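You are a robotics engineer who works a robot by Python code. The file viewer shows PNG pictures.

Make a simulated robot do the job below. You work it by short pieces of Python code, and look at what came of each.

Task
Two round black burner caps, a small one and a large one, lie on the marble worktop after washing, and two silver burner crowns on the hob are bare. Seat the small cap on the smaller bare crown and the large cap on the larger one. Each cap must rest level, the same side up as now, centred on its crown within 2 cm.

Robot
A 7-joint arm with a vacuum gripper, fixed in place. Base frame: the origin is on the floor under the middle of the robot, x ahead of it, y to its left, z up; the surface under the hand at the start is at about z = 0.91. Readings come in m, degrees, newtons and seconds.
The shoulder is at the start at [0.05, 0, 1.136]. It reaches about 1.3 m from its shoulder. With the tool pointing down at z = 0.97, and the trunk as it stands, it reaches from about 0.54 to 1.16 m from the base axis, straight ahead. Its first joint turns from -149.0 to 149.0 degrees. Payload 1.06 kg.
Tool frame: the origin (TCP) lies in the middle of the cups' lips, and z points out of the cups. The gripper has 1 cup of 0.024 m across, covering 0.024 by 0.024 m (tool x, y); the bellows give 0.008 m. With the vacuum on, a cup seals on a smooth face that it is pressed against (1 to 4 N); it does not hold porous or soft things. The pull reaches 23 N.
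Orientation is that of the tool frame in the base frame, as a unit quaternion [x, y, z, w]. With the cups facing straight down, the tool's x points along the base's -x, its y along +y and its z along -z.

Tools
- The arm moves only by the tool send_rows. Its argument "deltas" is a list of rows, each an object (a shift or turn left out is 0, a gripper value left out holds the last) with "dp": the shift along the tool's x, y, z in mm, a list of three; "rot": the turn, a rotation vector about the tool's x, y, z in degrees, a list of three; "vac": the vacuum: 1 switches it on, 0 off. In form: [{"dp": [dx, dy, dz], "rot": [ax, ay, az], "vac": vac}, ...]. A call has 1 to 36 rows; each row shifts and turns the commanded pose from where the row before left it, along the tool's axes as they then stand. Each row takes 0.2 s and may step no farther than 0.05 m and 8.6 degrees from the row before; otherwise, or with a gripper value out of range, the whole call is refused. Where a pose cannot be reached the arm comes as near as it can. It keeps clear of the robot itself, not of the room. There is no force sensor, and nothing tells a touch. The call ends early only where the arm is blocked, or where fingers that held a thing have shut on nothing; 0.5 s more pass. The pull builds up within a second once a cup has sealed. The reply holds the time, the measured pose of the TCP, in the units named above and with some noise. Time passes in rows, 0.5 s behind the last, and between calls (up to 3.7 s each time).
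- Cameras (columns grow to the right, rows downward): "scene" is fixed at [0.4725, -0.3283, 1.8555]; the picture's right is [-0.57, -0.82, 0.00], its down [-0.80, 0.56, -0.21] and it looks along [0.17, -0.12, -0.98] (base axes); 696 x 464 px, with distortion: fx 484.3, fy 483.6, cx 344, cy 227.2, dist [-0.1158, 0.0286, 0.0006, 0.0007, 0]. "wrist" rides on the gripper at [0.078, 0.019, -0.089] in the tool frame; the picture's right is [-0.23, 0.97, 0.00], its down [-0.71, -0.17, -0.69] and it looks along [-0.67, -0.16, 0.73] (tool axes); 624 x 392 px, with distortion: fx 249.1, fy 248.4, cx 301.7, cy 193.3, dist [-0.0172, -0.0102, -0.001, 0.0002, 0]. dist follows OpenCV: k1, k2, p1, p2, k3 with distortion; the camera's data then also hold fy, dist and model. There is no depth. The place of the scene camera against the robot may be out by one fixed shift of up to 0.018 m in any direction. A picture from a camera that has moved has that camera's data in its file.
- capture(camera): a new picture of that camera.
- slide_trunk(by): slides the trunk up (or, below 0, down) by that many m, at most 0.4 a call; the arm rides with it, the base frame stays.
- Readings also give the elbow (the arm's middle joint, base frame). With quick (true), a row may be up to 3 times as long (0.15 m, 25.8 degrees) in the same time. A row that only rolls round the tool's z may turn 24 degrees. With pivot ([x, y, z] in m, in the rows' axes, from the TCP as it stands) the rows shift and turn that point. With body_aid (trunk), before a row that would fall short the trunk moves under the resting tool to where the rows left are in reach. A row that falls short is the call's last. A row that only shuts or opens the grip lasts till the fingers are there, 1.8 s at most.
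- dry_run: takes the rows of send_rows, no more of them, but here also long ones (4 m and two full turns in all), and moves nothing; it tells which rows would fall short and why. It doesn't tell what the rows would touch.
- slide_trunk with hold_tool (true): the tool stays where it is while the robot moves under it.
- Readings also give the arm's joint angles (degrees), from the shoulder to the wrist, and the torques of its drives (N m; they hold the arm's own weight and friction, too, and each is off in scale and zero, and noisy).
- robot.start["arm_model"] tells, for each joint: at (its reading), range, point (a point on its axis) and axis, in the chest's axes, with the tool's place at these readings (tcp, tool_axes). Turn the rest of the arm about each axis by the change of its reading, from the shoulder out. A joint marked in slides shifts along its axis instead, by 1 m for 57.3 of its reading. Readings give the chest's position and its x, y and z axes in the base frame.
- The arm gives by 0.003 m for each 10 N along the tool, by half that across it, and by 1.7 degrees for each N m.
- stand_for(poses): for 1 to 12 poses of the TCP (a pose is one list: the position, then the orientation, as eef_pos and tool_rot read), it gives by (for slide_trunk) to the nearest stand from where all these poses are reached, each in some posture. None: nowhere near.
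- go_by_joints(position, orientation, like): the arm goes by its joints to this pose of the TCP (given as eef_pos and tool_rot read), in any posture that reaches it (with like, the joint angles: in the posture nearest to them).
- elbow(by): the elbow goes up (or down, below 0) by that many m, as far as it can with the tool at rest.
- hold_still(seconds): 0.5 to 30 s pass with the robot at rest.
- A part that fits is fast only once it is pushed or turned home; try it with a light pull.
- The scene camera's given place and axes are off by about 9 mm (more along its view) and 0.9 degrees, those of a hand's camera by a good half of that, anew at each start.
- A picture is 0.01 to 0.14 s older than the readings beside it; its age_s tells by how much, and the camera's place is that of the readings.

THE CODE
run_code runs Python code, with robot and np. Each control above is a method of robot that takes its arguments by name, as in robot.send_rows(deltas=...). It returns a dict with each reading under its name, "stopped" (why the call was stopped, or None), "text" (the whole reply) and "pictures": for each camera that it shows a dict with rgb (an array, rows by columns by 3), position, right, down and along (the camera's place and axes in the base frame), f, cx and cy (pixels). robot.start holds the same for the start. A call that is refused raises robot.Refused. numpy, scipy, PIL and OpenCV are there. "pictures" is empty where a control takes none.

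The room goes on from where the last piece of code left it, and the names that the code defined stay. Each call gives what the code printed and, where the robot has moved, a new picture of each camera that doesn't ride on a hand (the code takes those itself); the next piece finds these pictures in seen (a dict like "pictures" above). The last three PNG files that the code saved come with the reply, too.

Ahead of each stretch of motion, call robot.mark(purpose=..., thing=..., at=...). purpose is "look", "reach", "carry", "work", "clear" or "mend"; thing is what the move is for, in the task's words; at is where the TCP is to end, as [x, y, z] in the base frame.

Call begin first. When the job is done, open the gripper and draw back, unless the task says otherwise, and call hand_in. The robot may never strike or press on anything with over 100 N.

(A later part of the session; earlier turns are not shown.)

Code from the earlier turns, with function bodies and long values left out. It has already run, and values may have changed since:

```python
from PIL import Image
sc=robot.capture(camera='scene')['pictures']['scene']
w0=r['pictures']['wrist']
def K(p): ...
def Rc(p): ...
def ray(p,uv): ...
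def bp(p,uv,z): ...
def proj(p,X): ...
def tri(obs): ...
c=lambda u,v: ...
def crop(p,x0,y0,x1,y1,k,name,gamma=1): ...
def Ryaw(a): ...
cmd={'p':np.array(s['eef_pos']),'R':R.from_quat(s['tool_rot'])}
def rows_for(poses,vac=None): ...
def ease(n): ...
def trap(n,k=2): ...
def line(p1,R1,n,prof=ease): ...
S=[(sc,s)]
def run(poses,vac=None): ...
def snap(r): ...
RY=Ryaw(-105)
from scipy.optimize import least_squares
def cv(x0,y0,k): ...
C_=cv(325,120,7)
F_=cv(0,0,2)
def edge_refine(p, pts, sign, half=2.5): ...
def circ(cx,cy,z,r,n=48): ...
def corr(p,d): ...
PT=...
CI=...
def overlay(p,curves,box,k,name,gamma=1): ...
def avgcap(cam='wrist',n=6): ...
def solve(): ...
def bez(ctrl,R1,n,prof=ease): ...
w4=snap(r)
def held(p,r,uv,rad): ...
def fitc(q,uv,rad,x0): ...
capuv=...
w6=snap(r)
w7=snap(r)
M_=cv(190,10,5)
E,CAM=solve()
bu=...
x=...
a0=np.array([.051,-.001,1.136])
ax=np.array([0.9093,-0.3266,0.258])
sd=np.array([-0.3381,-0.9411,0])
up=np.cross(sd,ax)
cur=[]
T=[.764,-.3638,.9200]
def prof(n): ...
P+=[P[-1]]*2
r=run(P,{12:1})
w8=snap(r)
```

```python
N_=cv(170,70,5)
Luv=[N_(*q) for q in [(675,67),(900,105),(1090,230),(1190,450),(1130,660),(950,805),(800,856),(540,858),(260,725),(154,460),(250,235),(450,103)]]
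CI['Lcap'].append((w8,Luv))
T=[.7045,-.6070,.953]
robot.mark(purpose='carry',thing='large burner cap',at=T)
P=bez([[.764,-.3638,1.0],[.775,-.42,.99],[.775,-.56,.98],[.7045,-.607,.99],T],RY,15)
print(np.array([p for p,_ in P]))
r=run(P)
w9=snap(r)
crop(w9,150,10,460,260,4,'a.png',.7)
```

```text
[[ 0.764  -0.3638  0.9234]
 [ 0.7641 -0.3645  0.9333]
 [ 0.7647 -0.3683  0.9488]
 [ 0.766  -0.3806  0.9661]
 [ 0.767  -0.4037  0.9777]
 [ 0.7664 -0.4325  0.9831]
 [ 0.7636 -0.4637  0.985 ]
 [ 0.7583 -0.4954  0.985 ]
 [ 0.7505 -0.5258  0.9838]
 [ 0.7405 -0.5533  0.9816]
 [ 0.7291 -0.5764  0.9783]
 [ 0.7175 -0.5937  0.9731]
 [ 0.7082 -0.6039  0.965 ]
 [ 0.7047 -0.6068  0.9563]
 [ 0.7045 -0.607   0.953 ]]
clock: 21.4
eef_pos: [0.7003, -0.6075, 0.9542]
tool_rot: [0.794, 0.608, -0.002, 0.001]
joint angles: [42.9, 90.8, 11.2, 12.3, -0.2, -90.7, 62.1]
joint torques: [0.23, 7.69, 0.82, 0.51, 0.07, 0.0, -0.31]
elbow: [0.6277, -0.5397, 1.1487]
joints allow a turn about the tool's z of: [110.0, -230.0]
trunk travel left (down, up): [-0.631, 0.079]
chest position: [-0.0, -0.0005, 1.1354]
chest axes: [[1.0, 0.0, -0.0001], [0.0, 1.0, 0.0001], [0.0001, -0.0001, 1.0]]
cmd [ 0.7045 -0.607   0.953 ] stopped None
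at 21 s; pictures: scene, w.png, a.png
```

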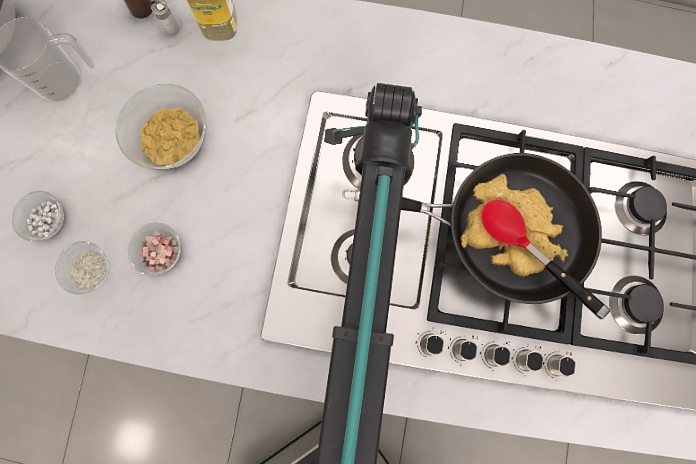

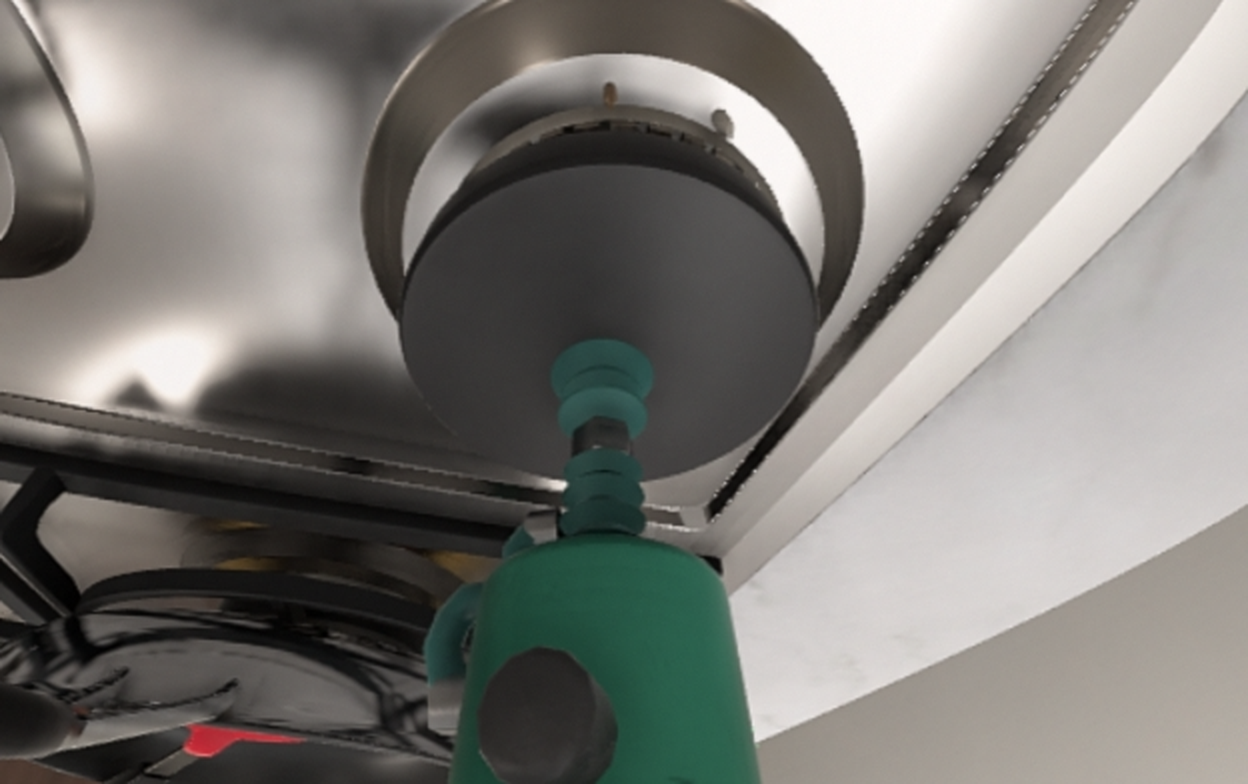

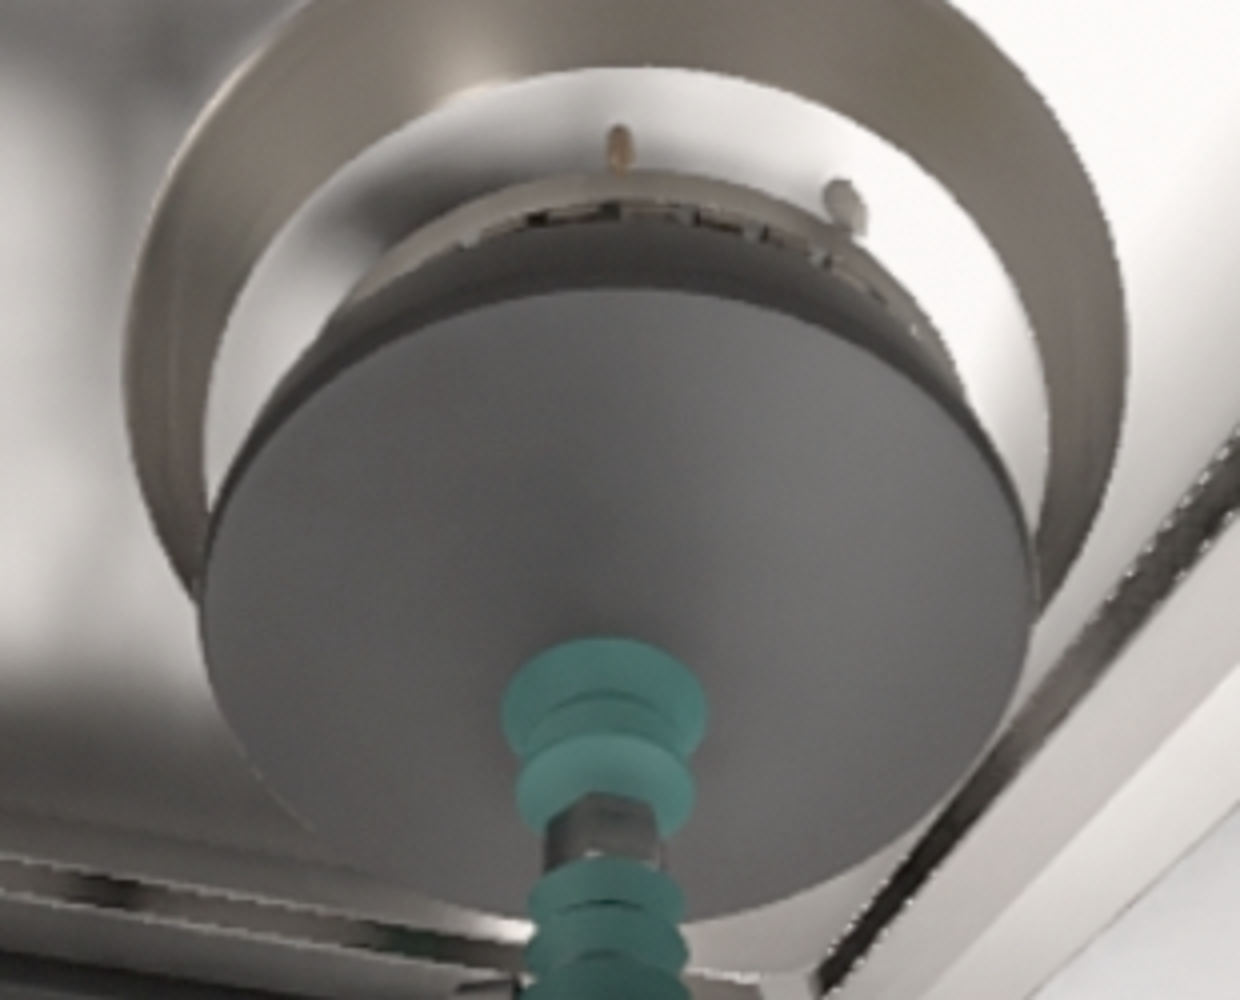

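```python
O_=cv(150,10,4)
CI['Lring'].append((w9,[O_(*q) for q in [(635,66),(790,95),(930,185),(1020,315),(1050,450),(204,450),(235,315),(330,178),(480,92)]]))
CI.pop('Sseat')
E,CAM=solve()
Luv2=[O_(*q) for q in [(620,287),(790,315),(940,410),(1029,590),(985,750),(860,863),(720,916),(500,912),(260,775),(206,600),(290,415),(450,314)]]
hc=fitc(CAM(w9),Luv2,E['Lcap'][3],cmd['p']); print(hc,E['Lcrown'][:2]-hc[:2],E['Lring'][:2]-hc[:2])
overlay(w9,[(circ(*E['Lring']),(255,0,0)),(circ(*E['Lcrown']),(255,0,0)),(circ(*hc,E['Lcap'][3]),(0,255,0))],(150,10,460,260),4,'a.png')
```

```text
cost 229.1562066048344 248
scene [ 0.0127 -0.0018  0.0356] [ 0.4537  0.9136 -0.1588]
wrist [-0.0004  0.0017 -0.0006] [ 0.0501  0.17   -0.2114]
Ljet [ 0.7036 -0.6059  0.9213] [0.0008 0.0014 0.0014]
Sjet [ 0.5636 -0.4644  0.9218] [0.0007 0.0011 0.0017]
cornA [ 0.8996 -0.5824  0.9175] [0.0015 0.0023 0.002 ]
recA [ 0.8507 -0.5771  0.9154] [0.0012 0.0022 0.0018]
cornB [ 0.5462 -0.2276  0.9172] [0.0014 0.001  0.0017]
recC [ 0.6795 -0.7475  0.9149] [0.0014 0.0032 0.0022]
htip [ 0.6591 -0.4896  1.037 ] [0.0017 0.0029 0.0019]
hfer [ 0.6395 -0.504   1.0365] [0.0014 0.0036 0.0021]
recD [ 0.4253 -0.4934  0.9153] [0.0021 0.0018 0.0032]
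Scap [ 0.6493 -0.2377  0.9226  0.0255] [0.0006 0.0008 0.0013 0.0002]
Lcap [ 0.7638 -0.3637  0.9235  0.0477] [0.0006 0.0009 0.0013 0.0002]
Lcrown [ 0.7041 -0.6069  0.927   0.0436] [0.0007 0.0014 0.0014 0.0002]
Scrown [ 0.564  -0.4641  0.9294  0.021 ] [0.0007 0.001  0.0014 0.0002]
Sring [ 0.5637 -0.4646  0.9199  0.0442] [0.0007 0.001  0.0013 0.0002]
Lring [ 0.7038 -0.6063  0.9178  0.0594] [0.0008 0.0013 0.0014 0.0003]
[ 0.703  -0.6046  0.9526] [ 0.0011 -0.0023] [ 0.0008 -0.0017]
at 21 s; pictures: a.png
```

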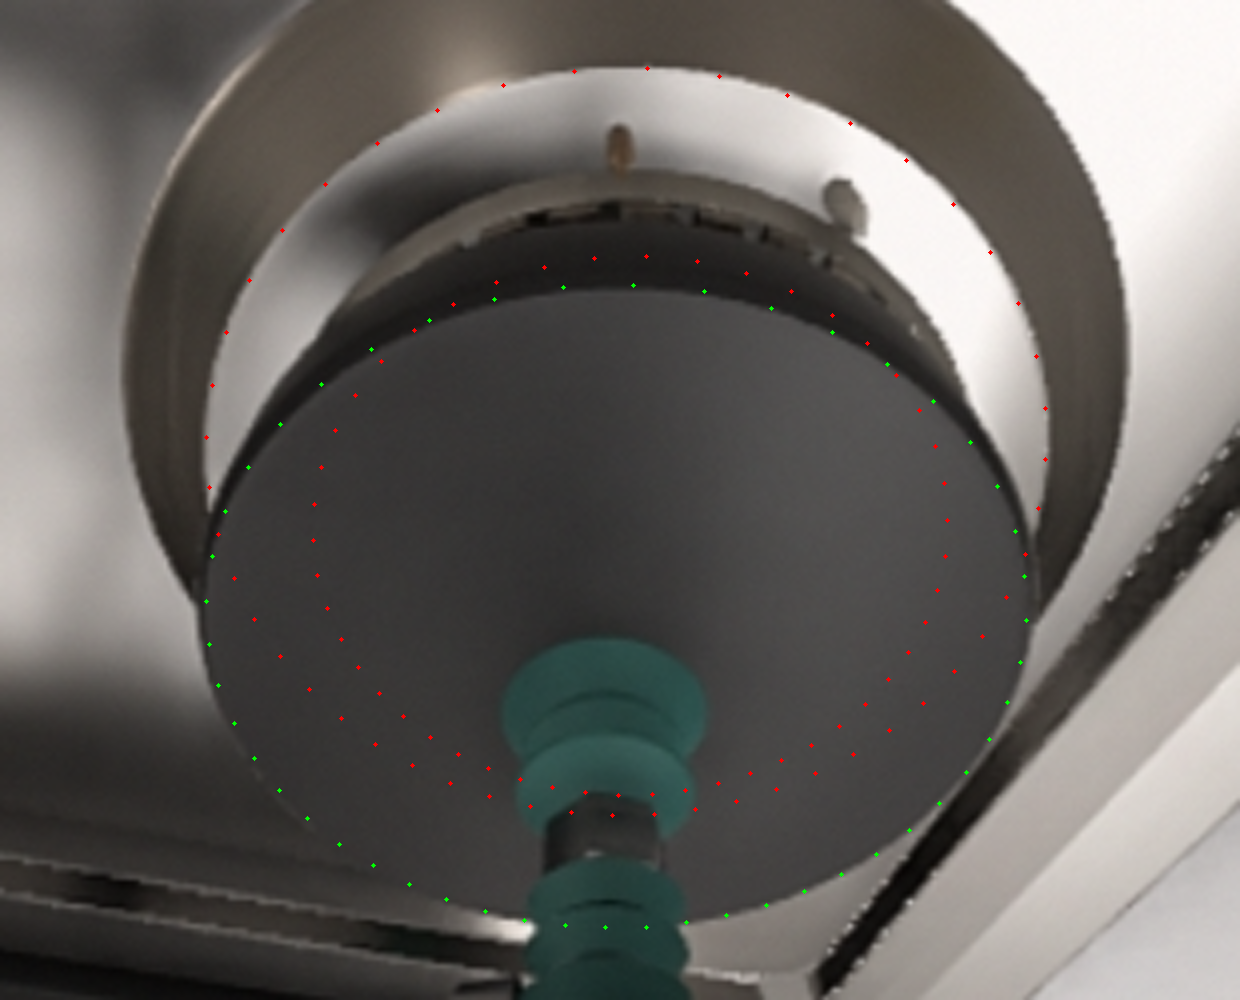

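```python
T=np.r_[cmd['p'][:2]+[.0007,-.0017],.9395]
robot.mark(purpose='carry',thing='large burner cap',at=T.tolist())
r=run(line(T,RY,4))
w10=snap(r)
crop(w10,150,10,460,260,4,'a.png',.7)
```

```text
clock: 22.5
eef_pos: [0.7029, -0.6094, 0.9431]
tool_rot: [0.793, 0.609, -0.002, 0.004]
joint angles: [42.9, 90.1, 11.2, 12.4, -0.2, -89.7, 62.1]
joint torques: [-0.12, 0.76, 0.96, 0.93, 0.05, 0.04, -0.25]
elbow: [0.6273, -0.5398, 1.1378]
joints allow a turn about the tool's z of: [110.0, -230.0]
trunk travel left (down, up): [-0.631, 0.079]
chest position: [-0.0005, 0.0, 1.1356]
chest axes: [[1.0, 0.0, 0.0004], [0.0, 1.0, -0.0004], [-0.0004, 0.0004, 1.0]]
cmd [ 0.7052 -0.6087  0.9395] stopped None
at 23 s; pictures: scene, w.png, a.png
```

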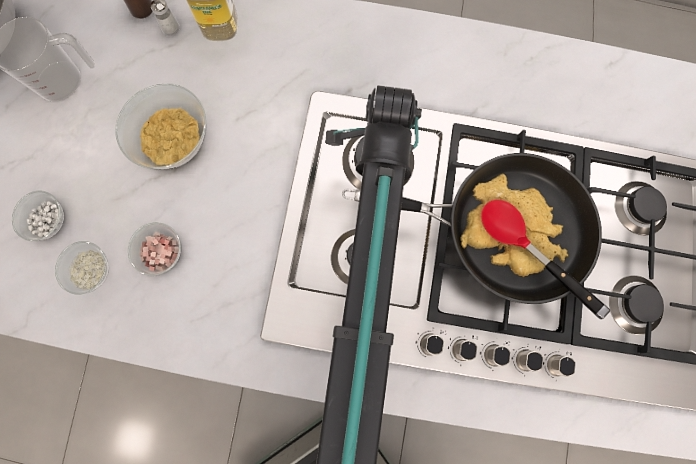

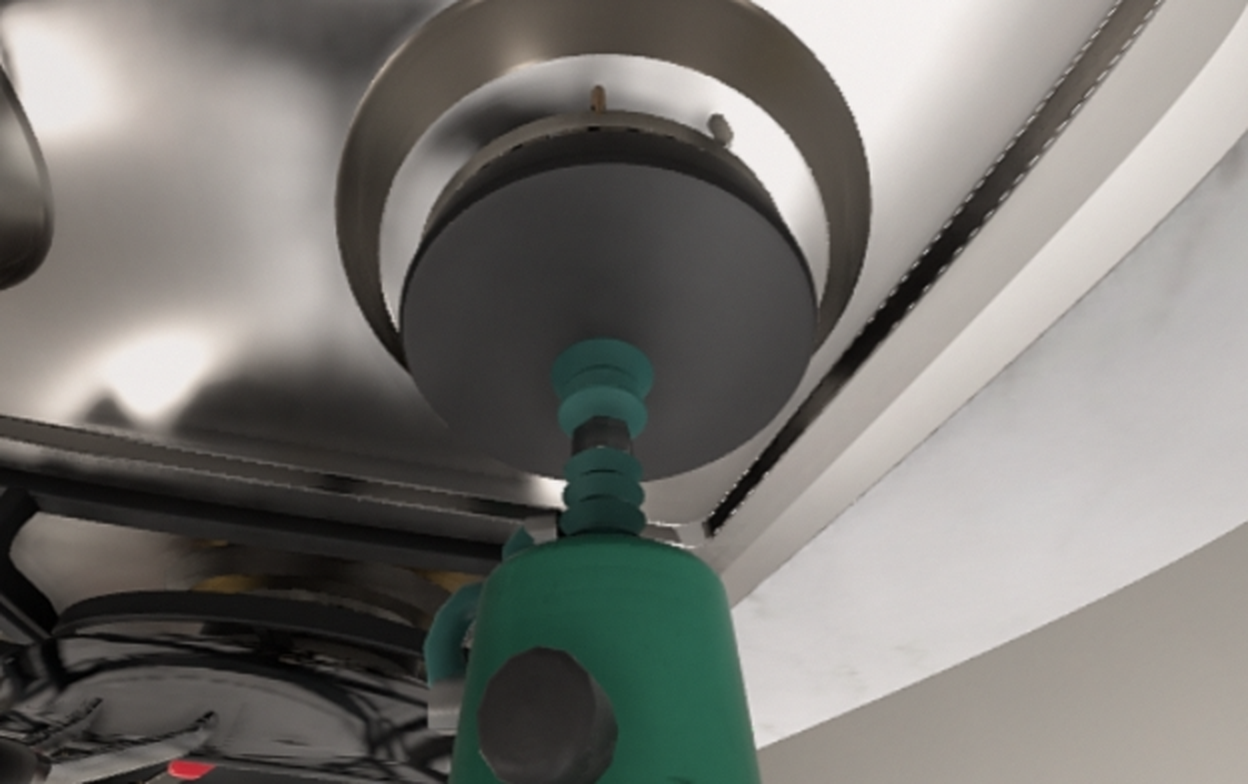

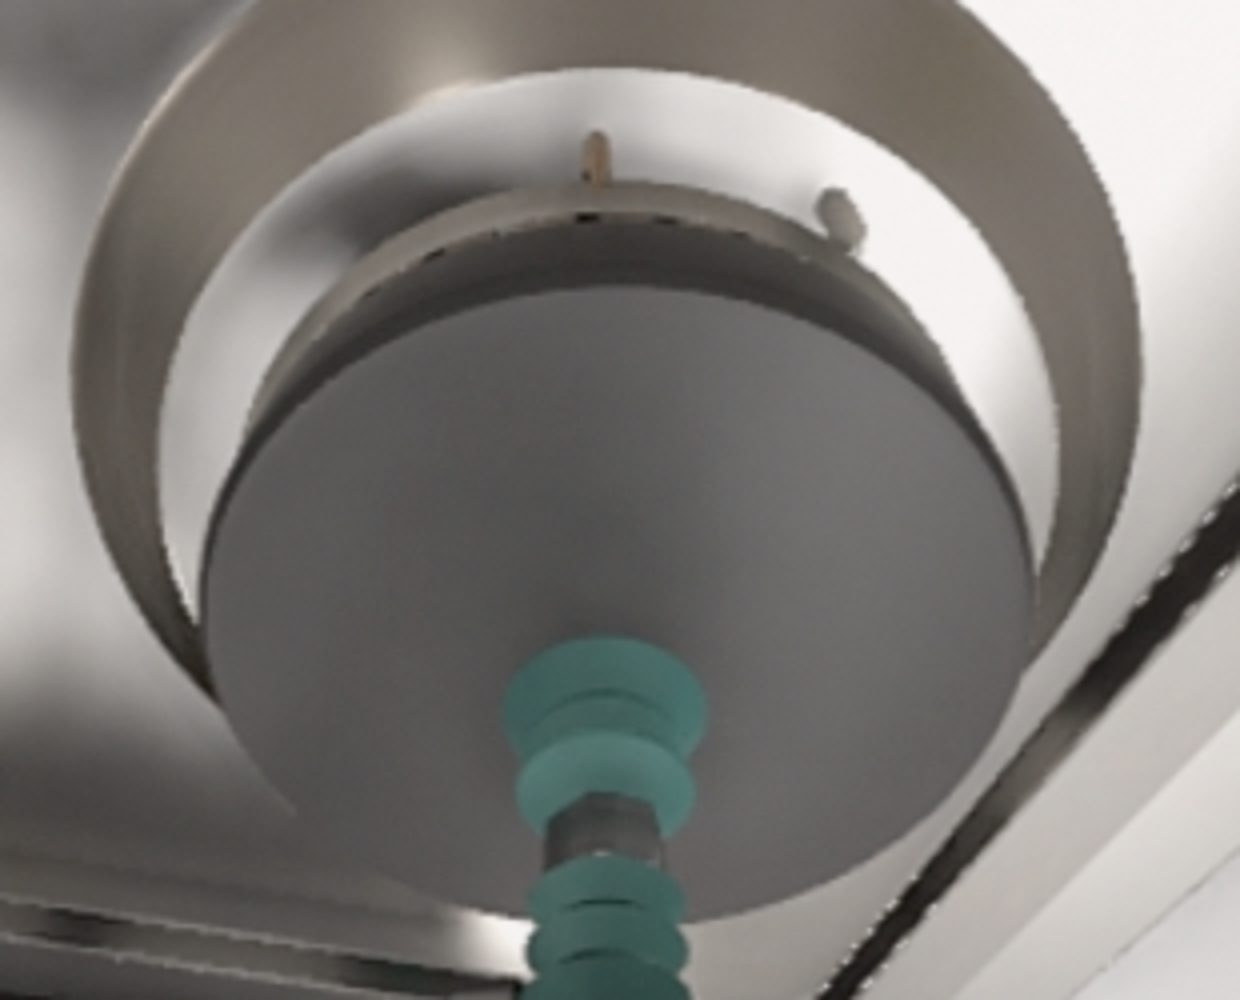

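```python
T=[.77,-.42,1.10]
robot.mark(purpose='clear',thing='large burner cap',at=T)
p=cmd['p'].copy()
P=[(p,RY)]*3+bez([[p[0],p[1],1.03],[p[0]+.01,p[1],1.10],T],RY,12)
r=run(P,{0:0})
w11=snap(r)
s11=S[-1][0]
crop(s11,310,110,450,300,6,'a.png')
df=np.abs(s11['rgb'].astype(int)-sc['rgb']).max(2)
Image.fromarray(np.clip(df*4,0,255).astype(np.uint8)).save('b.png')
```

```text
clock: 26.4
eef_pos: [0.7689, -0.4215, 1.1011]
tool_rot: [0.793, 0.609, -0.002, 0.004]
joint angles: [30.2, 100.8, 10.0, 11.0, -0.3, -100.5, 74.7]
joint torques: [-0.03, 24.84, 8.54, 5.68, 0.18, -0.07, -0.24]
elbow: [0.6828, -0.3704, 1.2742]
joints allow a turn about the tool's z of: [90.0, -240.0]
trunk travel left (down, up): [-0.631, 0.079]
chest position: [-0.0001, -0.0005, 1.1354]
chest axes: [[1.0, 0.0, 0.0], [0.0, 1.0, 0.0001], [0.0, -0.0001, 1.0]]
cmd [ 0.77 -0.42  1.1 ] stopped None
at 26 s; pictures: scene, w.png, a.png, b.png
```

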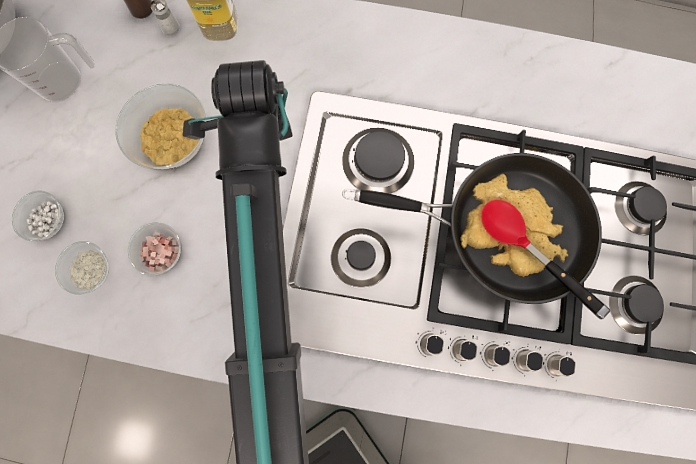

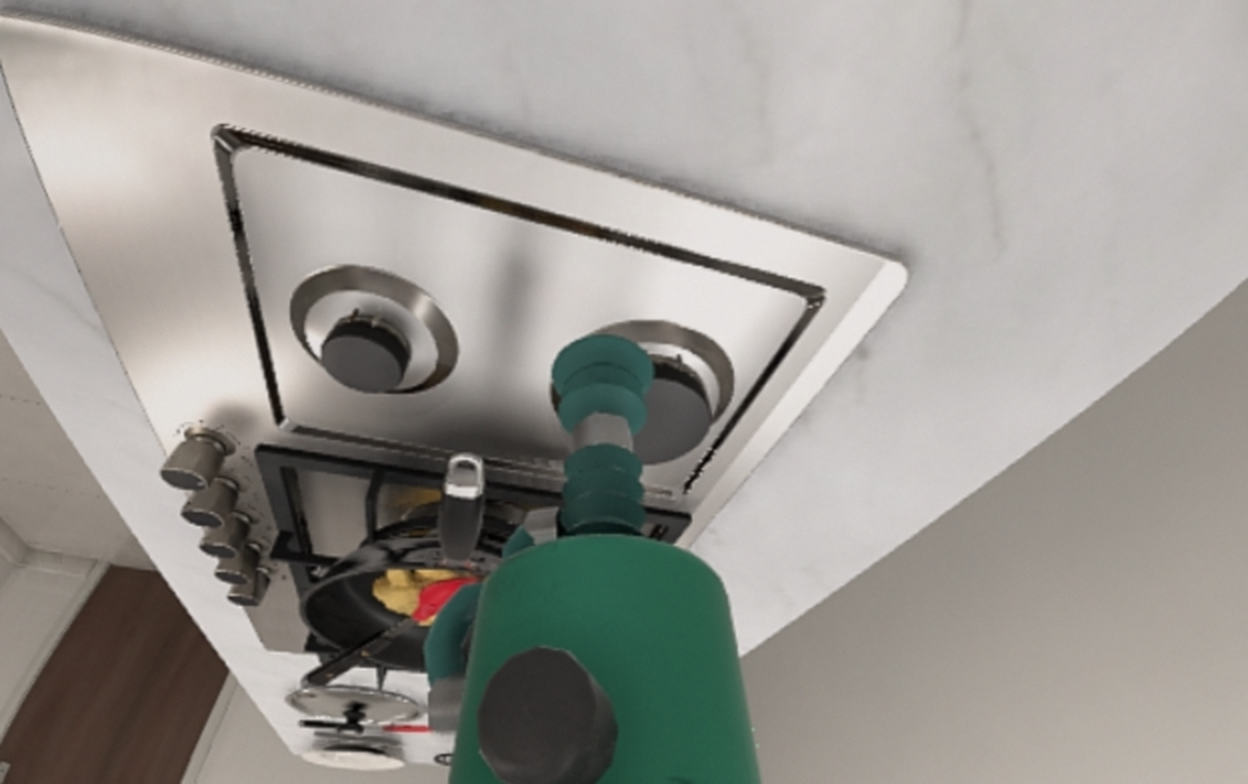

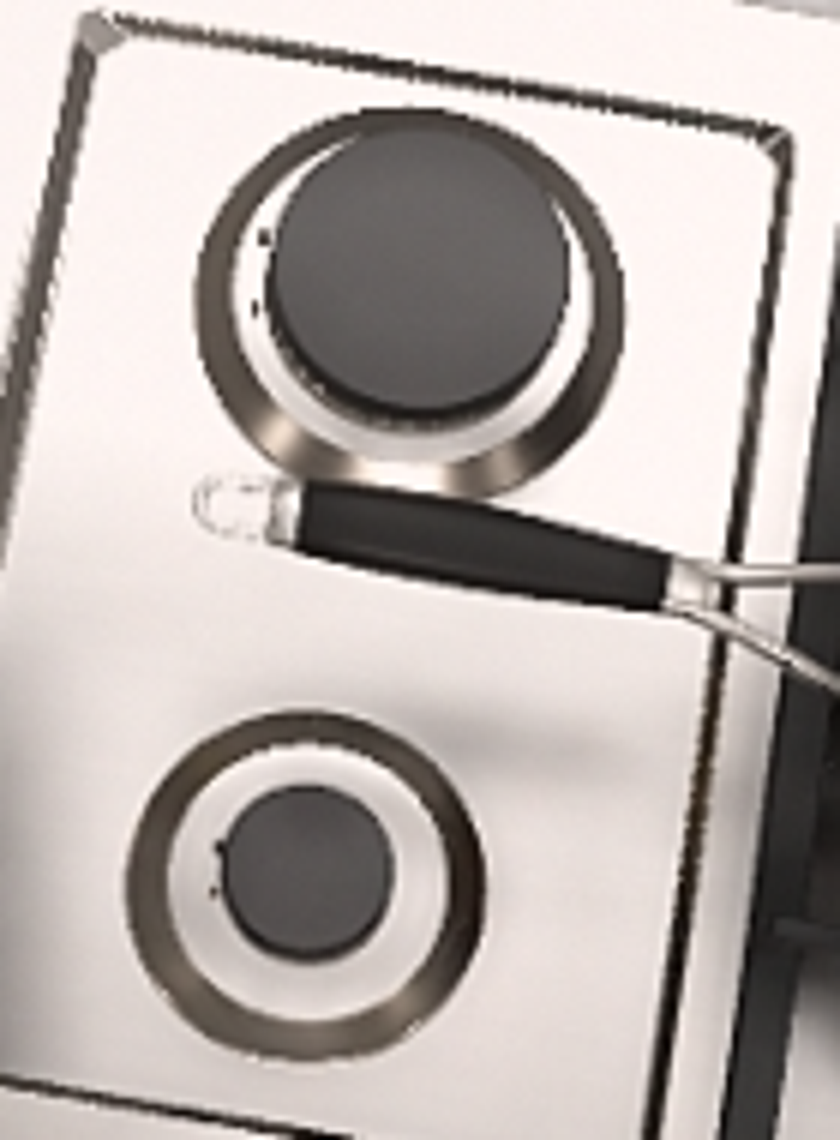

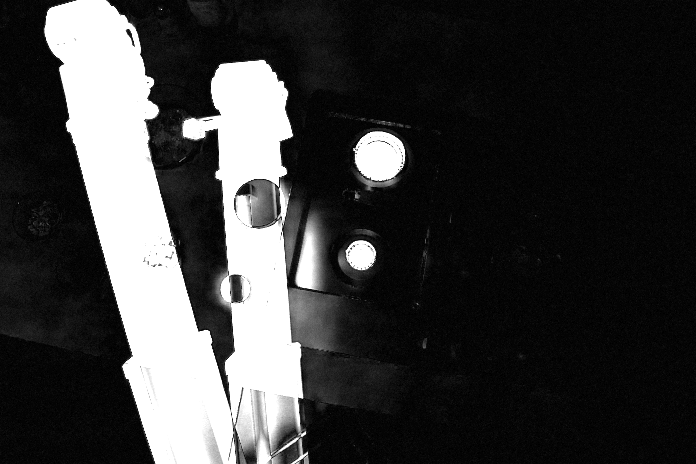

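```python
Q_=cv(310,110,6)
for k,cr,uv in [('L','Lcrown',[(272,268),(420,128),(570,268),(420,410)]),('S','Scrown',[(226,870),(309,787),(392,870),(309,953)])]:
    X=bp(CAM(s11),[Q_(*q) for q in uv],E[cr][2]+.014).mean(0); print(k,'off centre mm',(X[:2]-E[cr][:2])*1000)
overlay(w11,[(circ(*E['Lcrown'][:2],E['Lcrown'][2]+.014,E['Lcap'][3]),(0,255,0)),(circ(*E['Scrown'][:2],E['Scrown'][2]+.014,E['Scap'][3]),(0,255,0)),(circ(*E['Sring']),(255,0,0)),(circ(*E['Lring']),(255,0,0))],(135,120,380,245),5,'a.png',.7)
```

```text
L off centre mm [ 0.0149 -0.8482]
S off centre mm [0.2836 0.3986]
at 26 s; pictures: a.png
```

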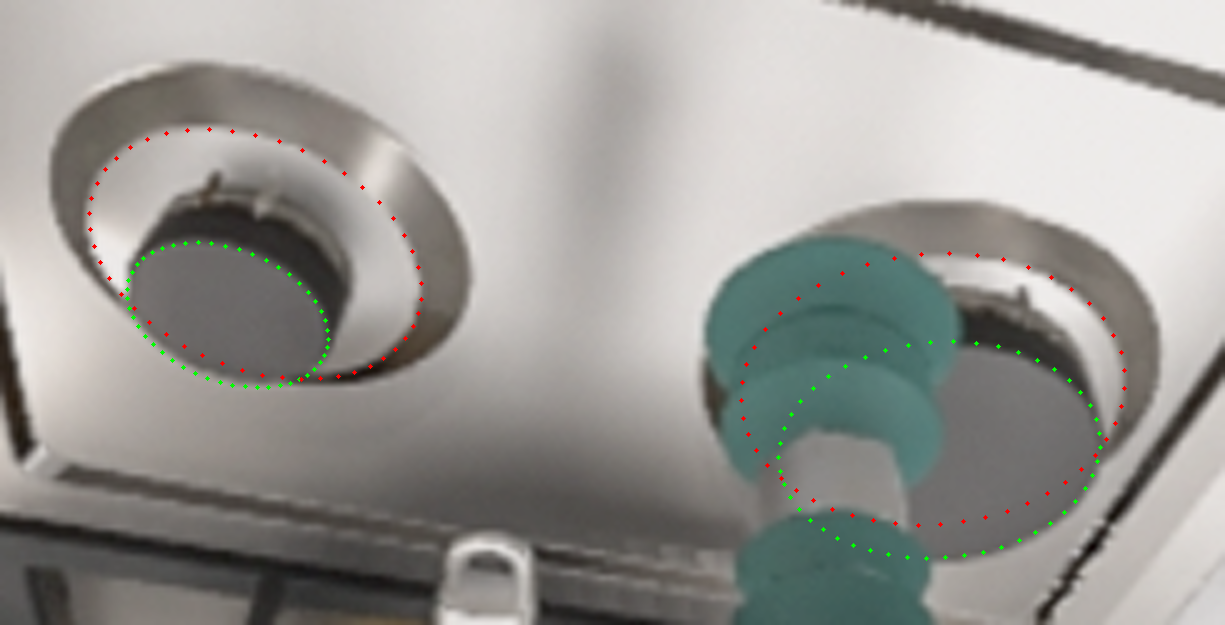

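Request:
hand_in()

```text
Handed in.
```

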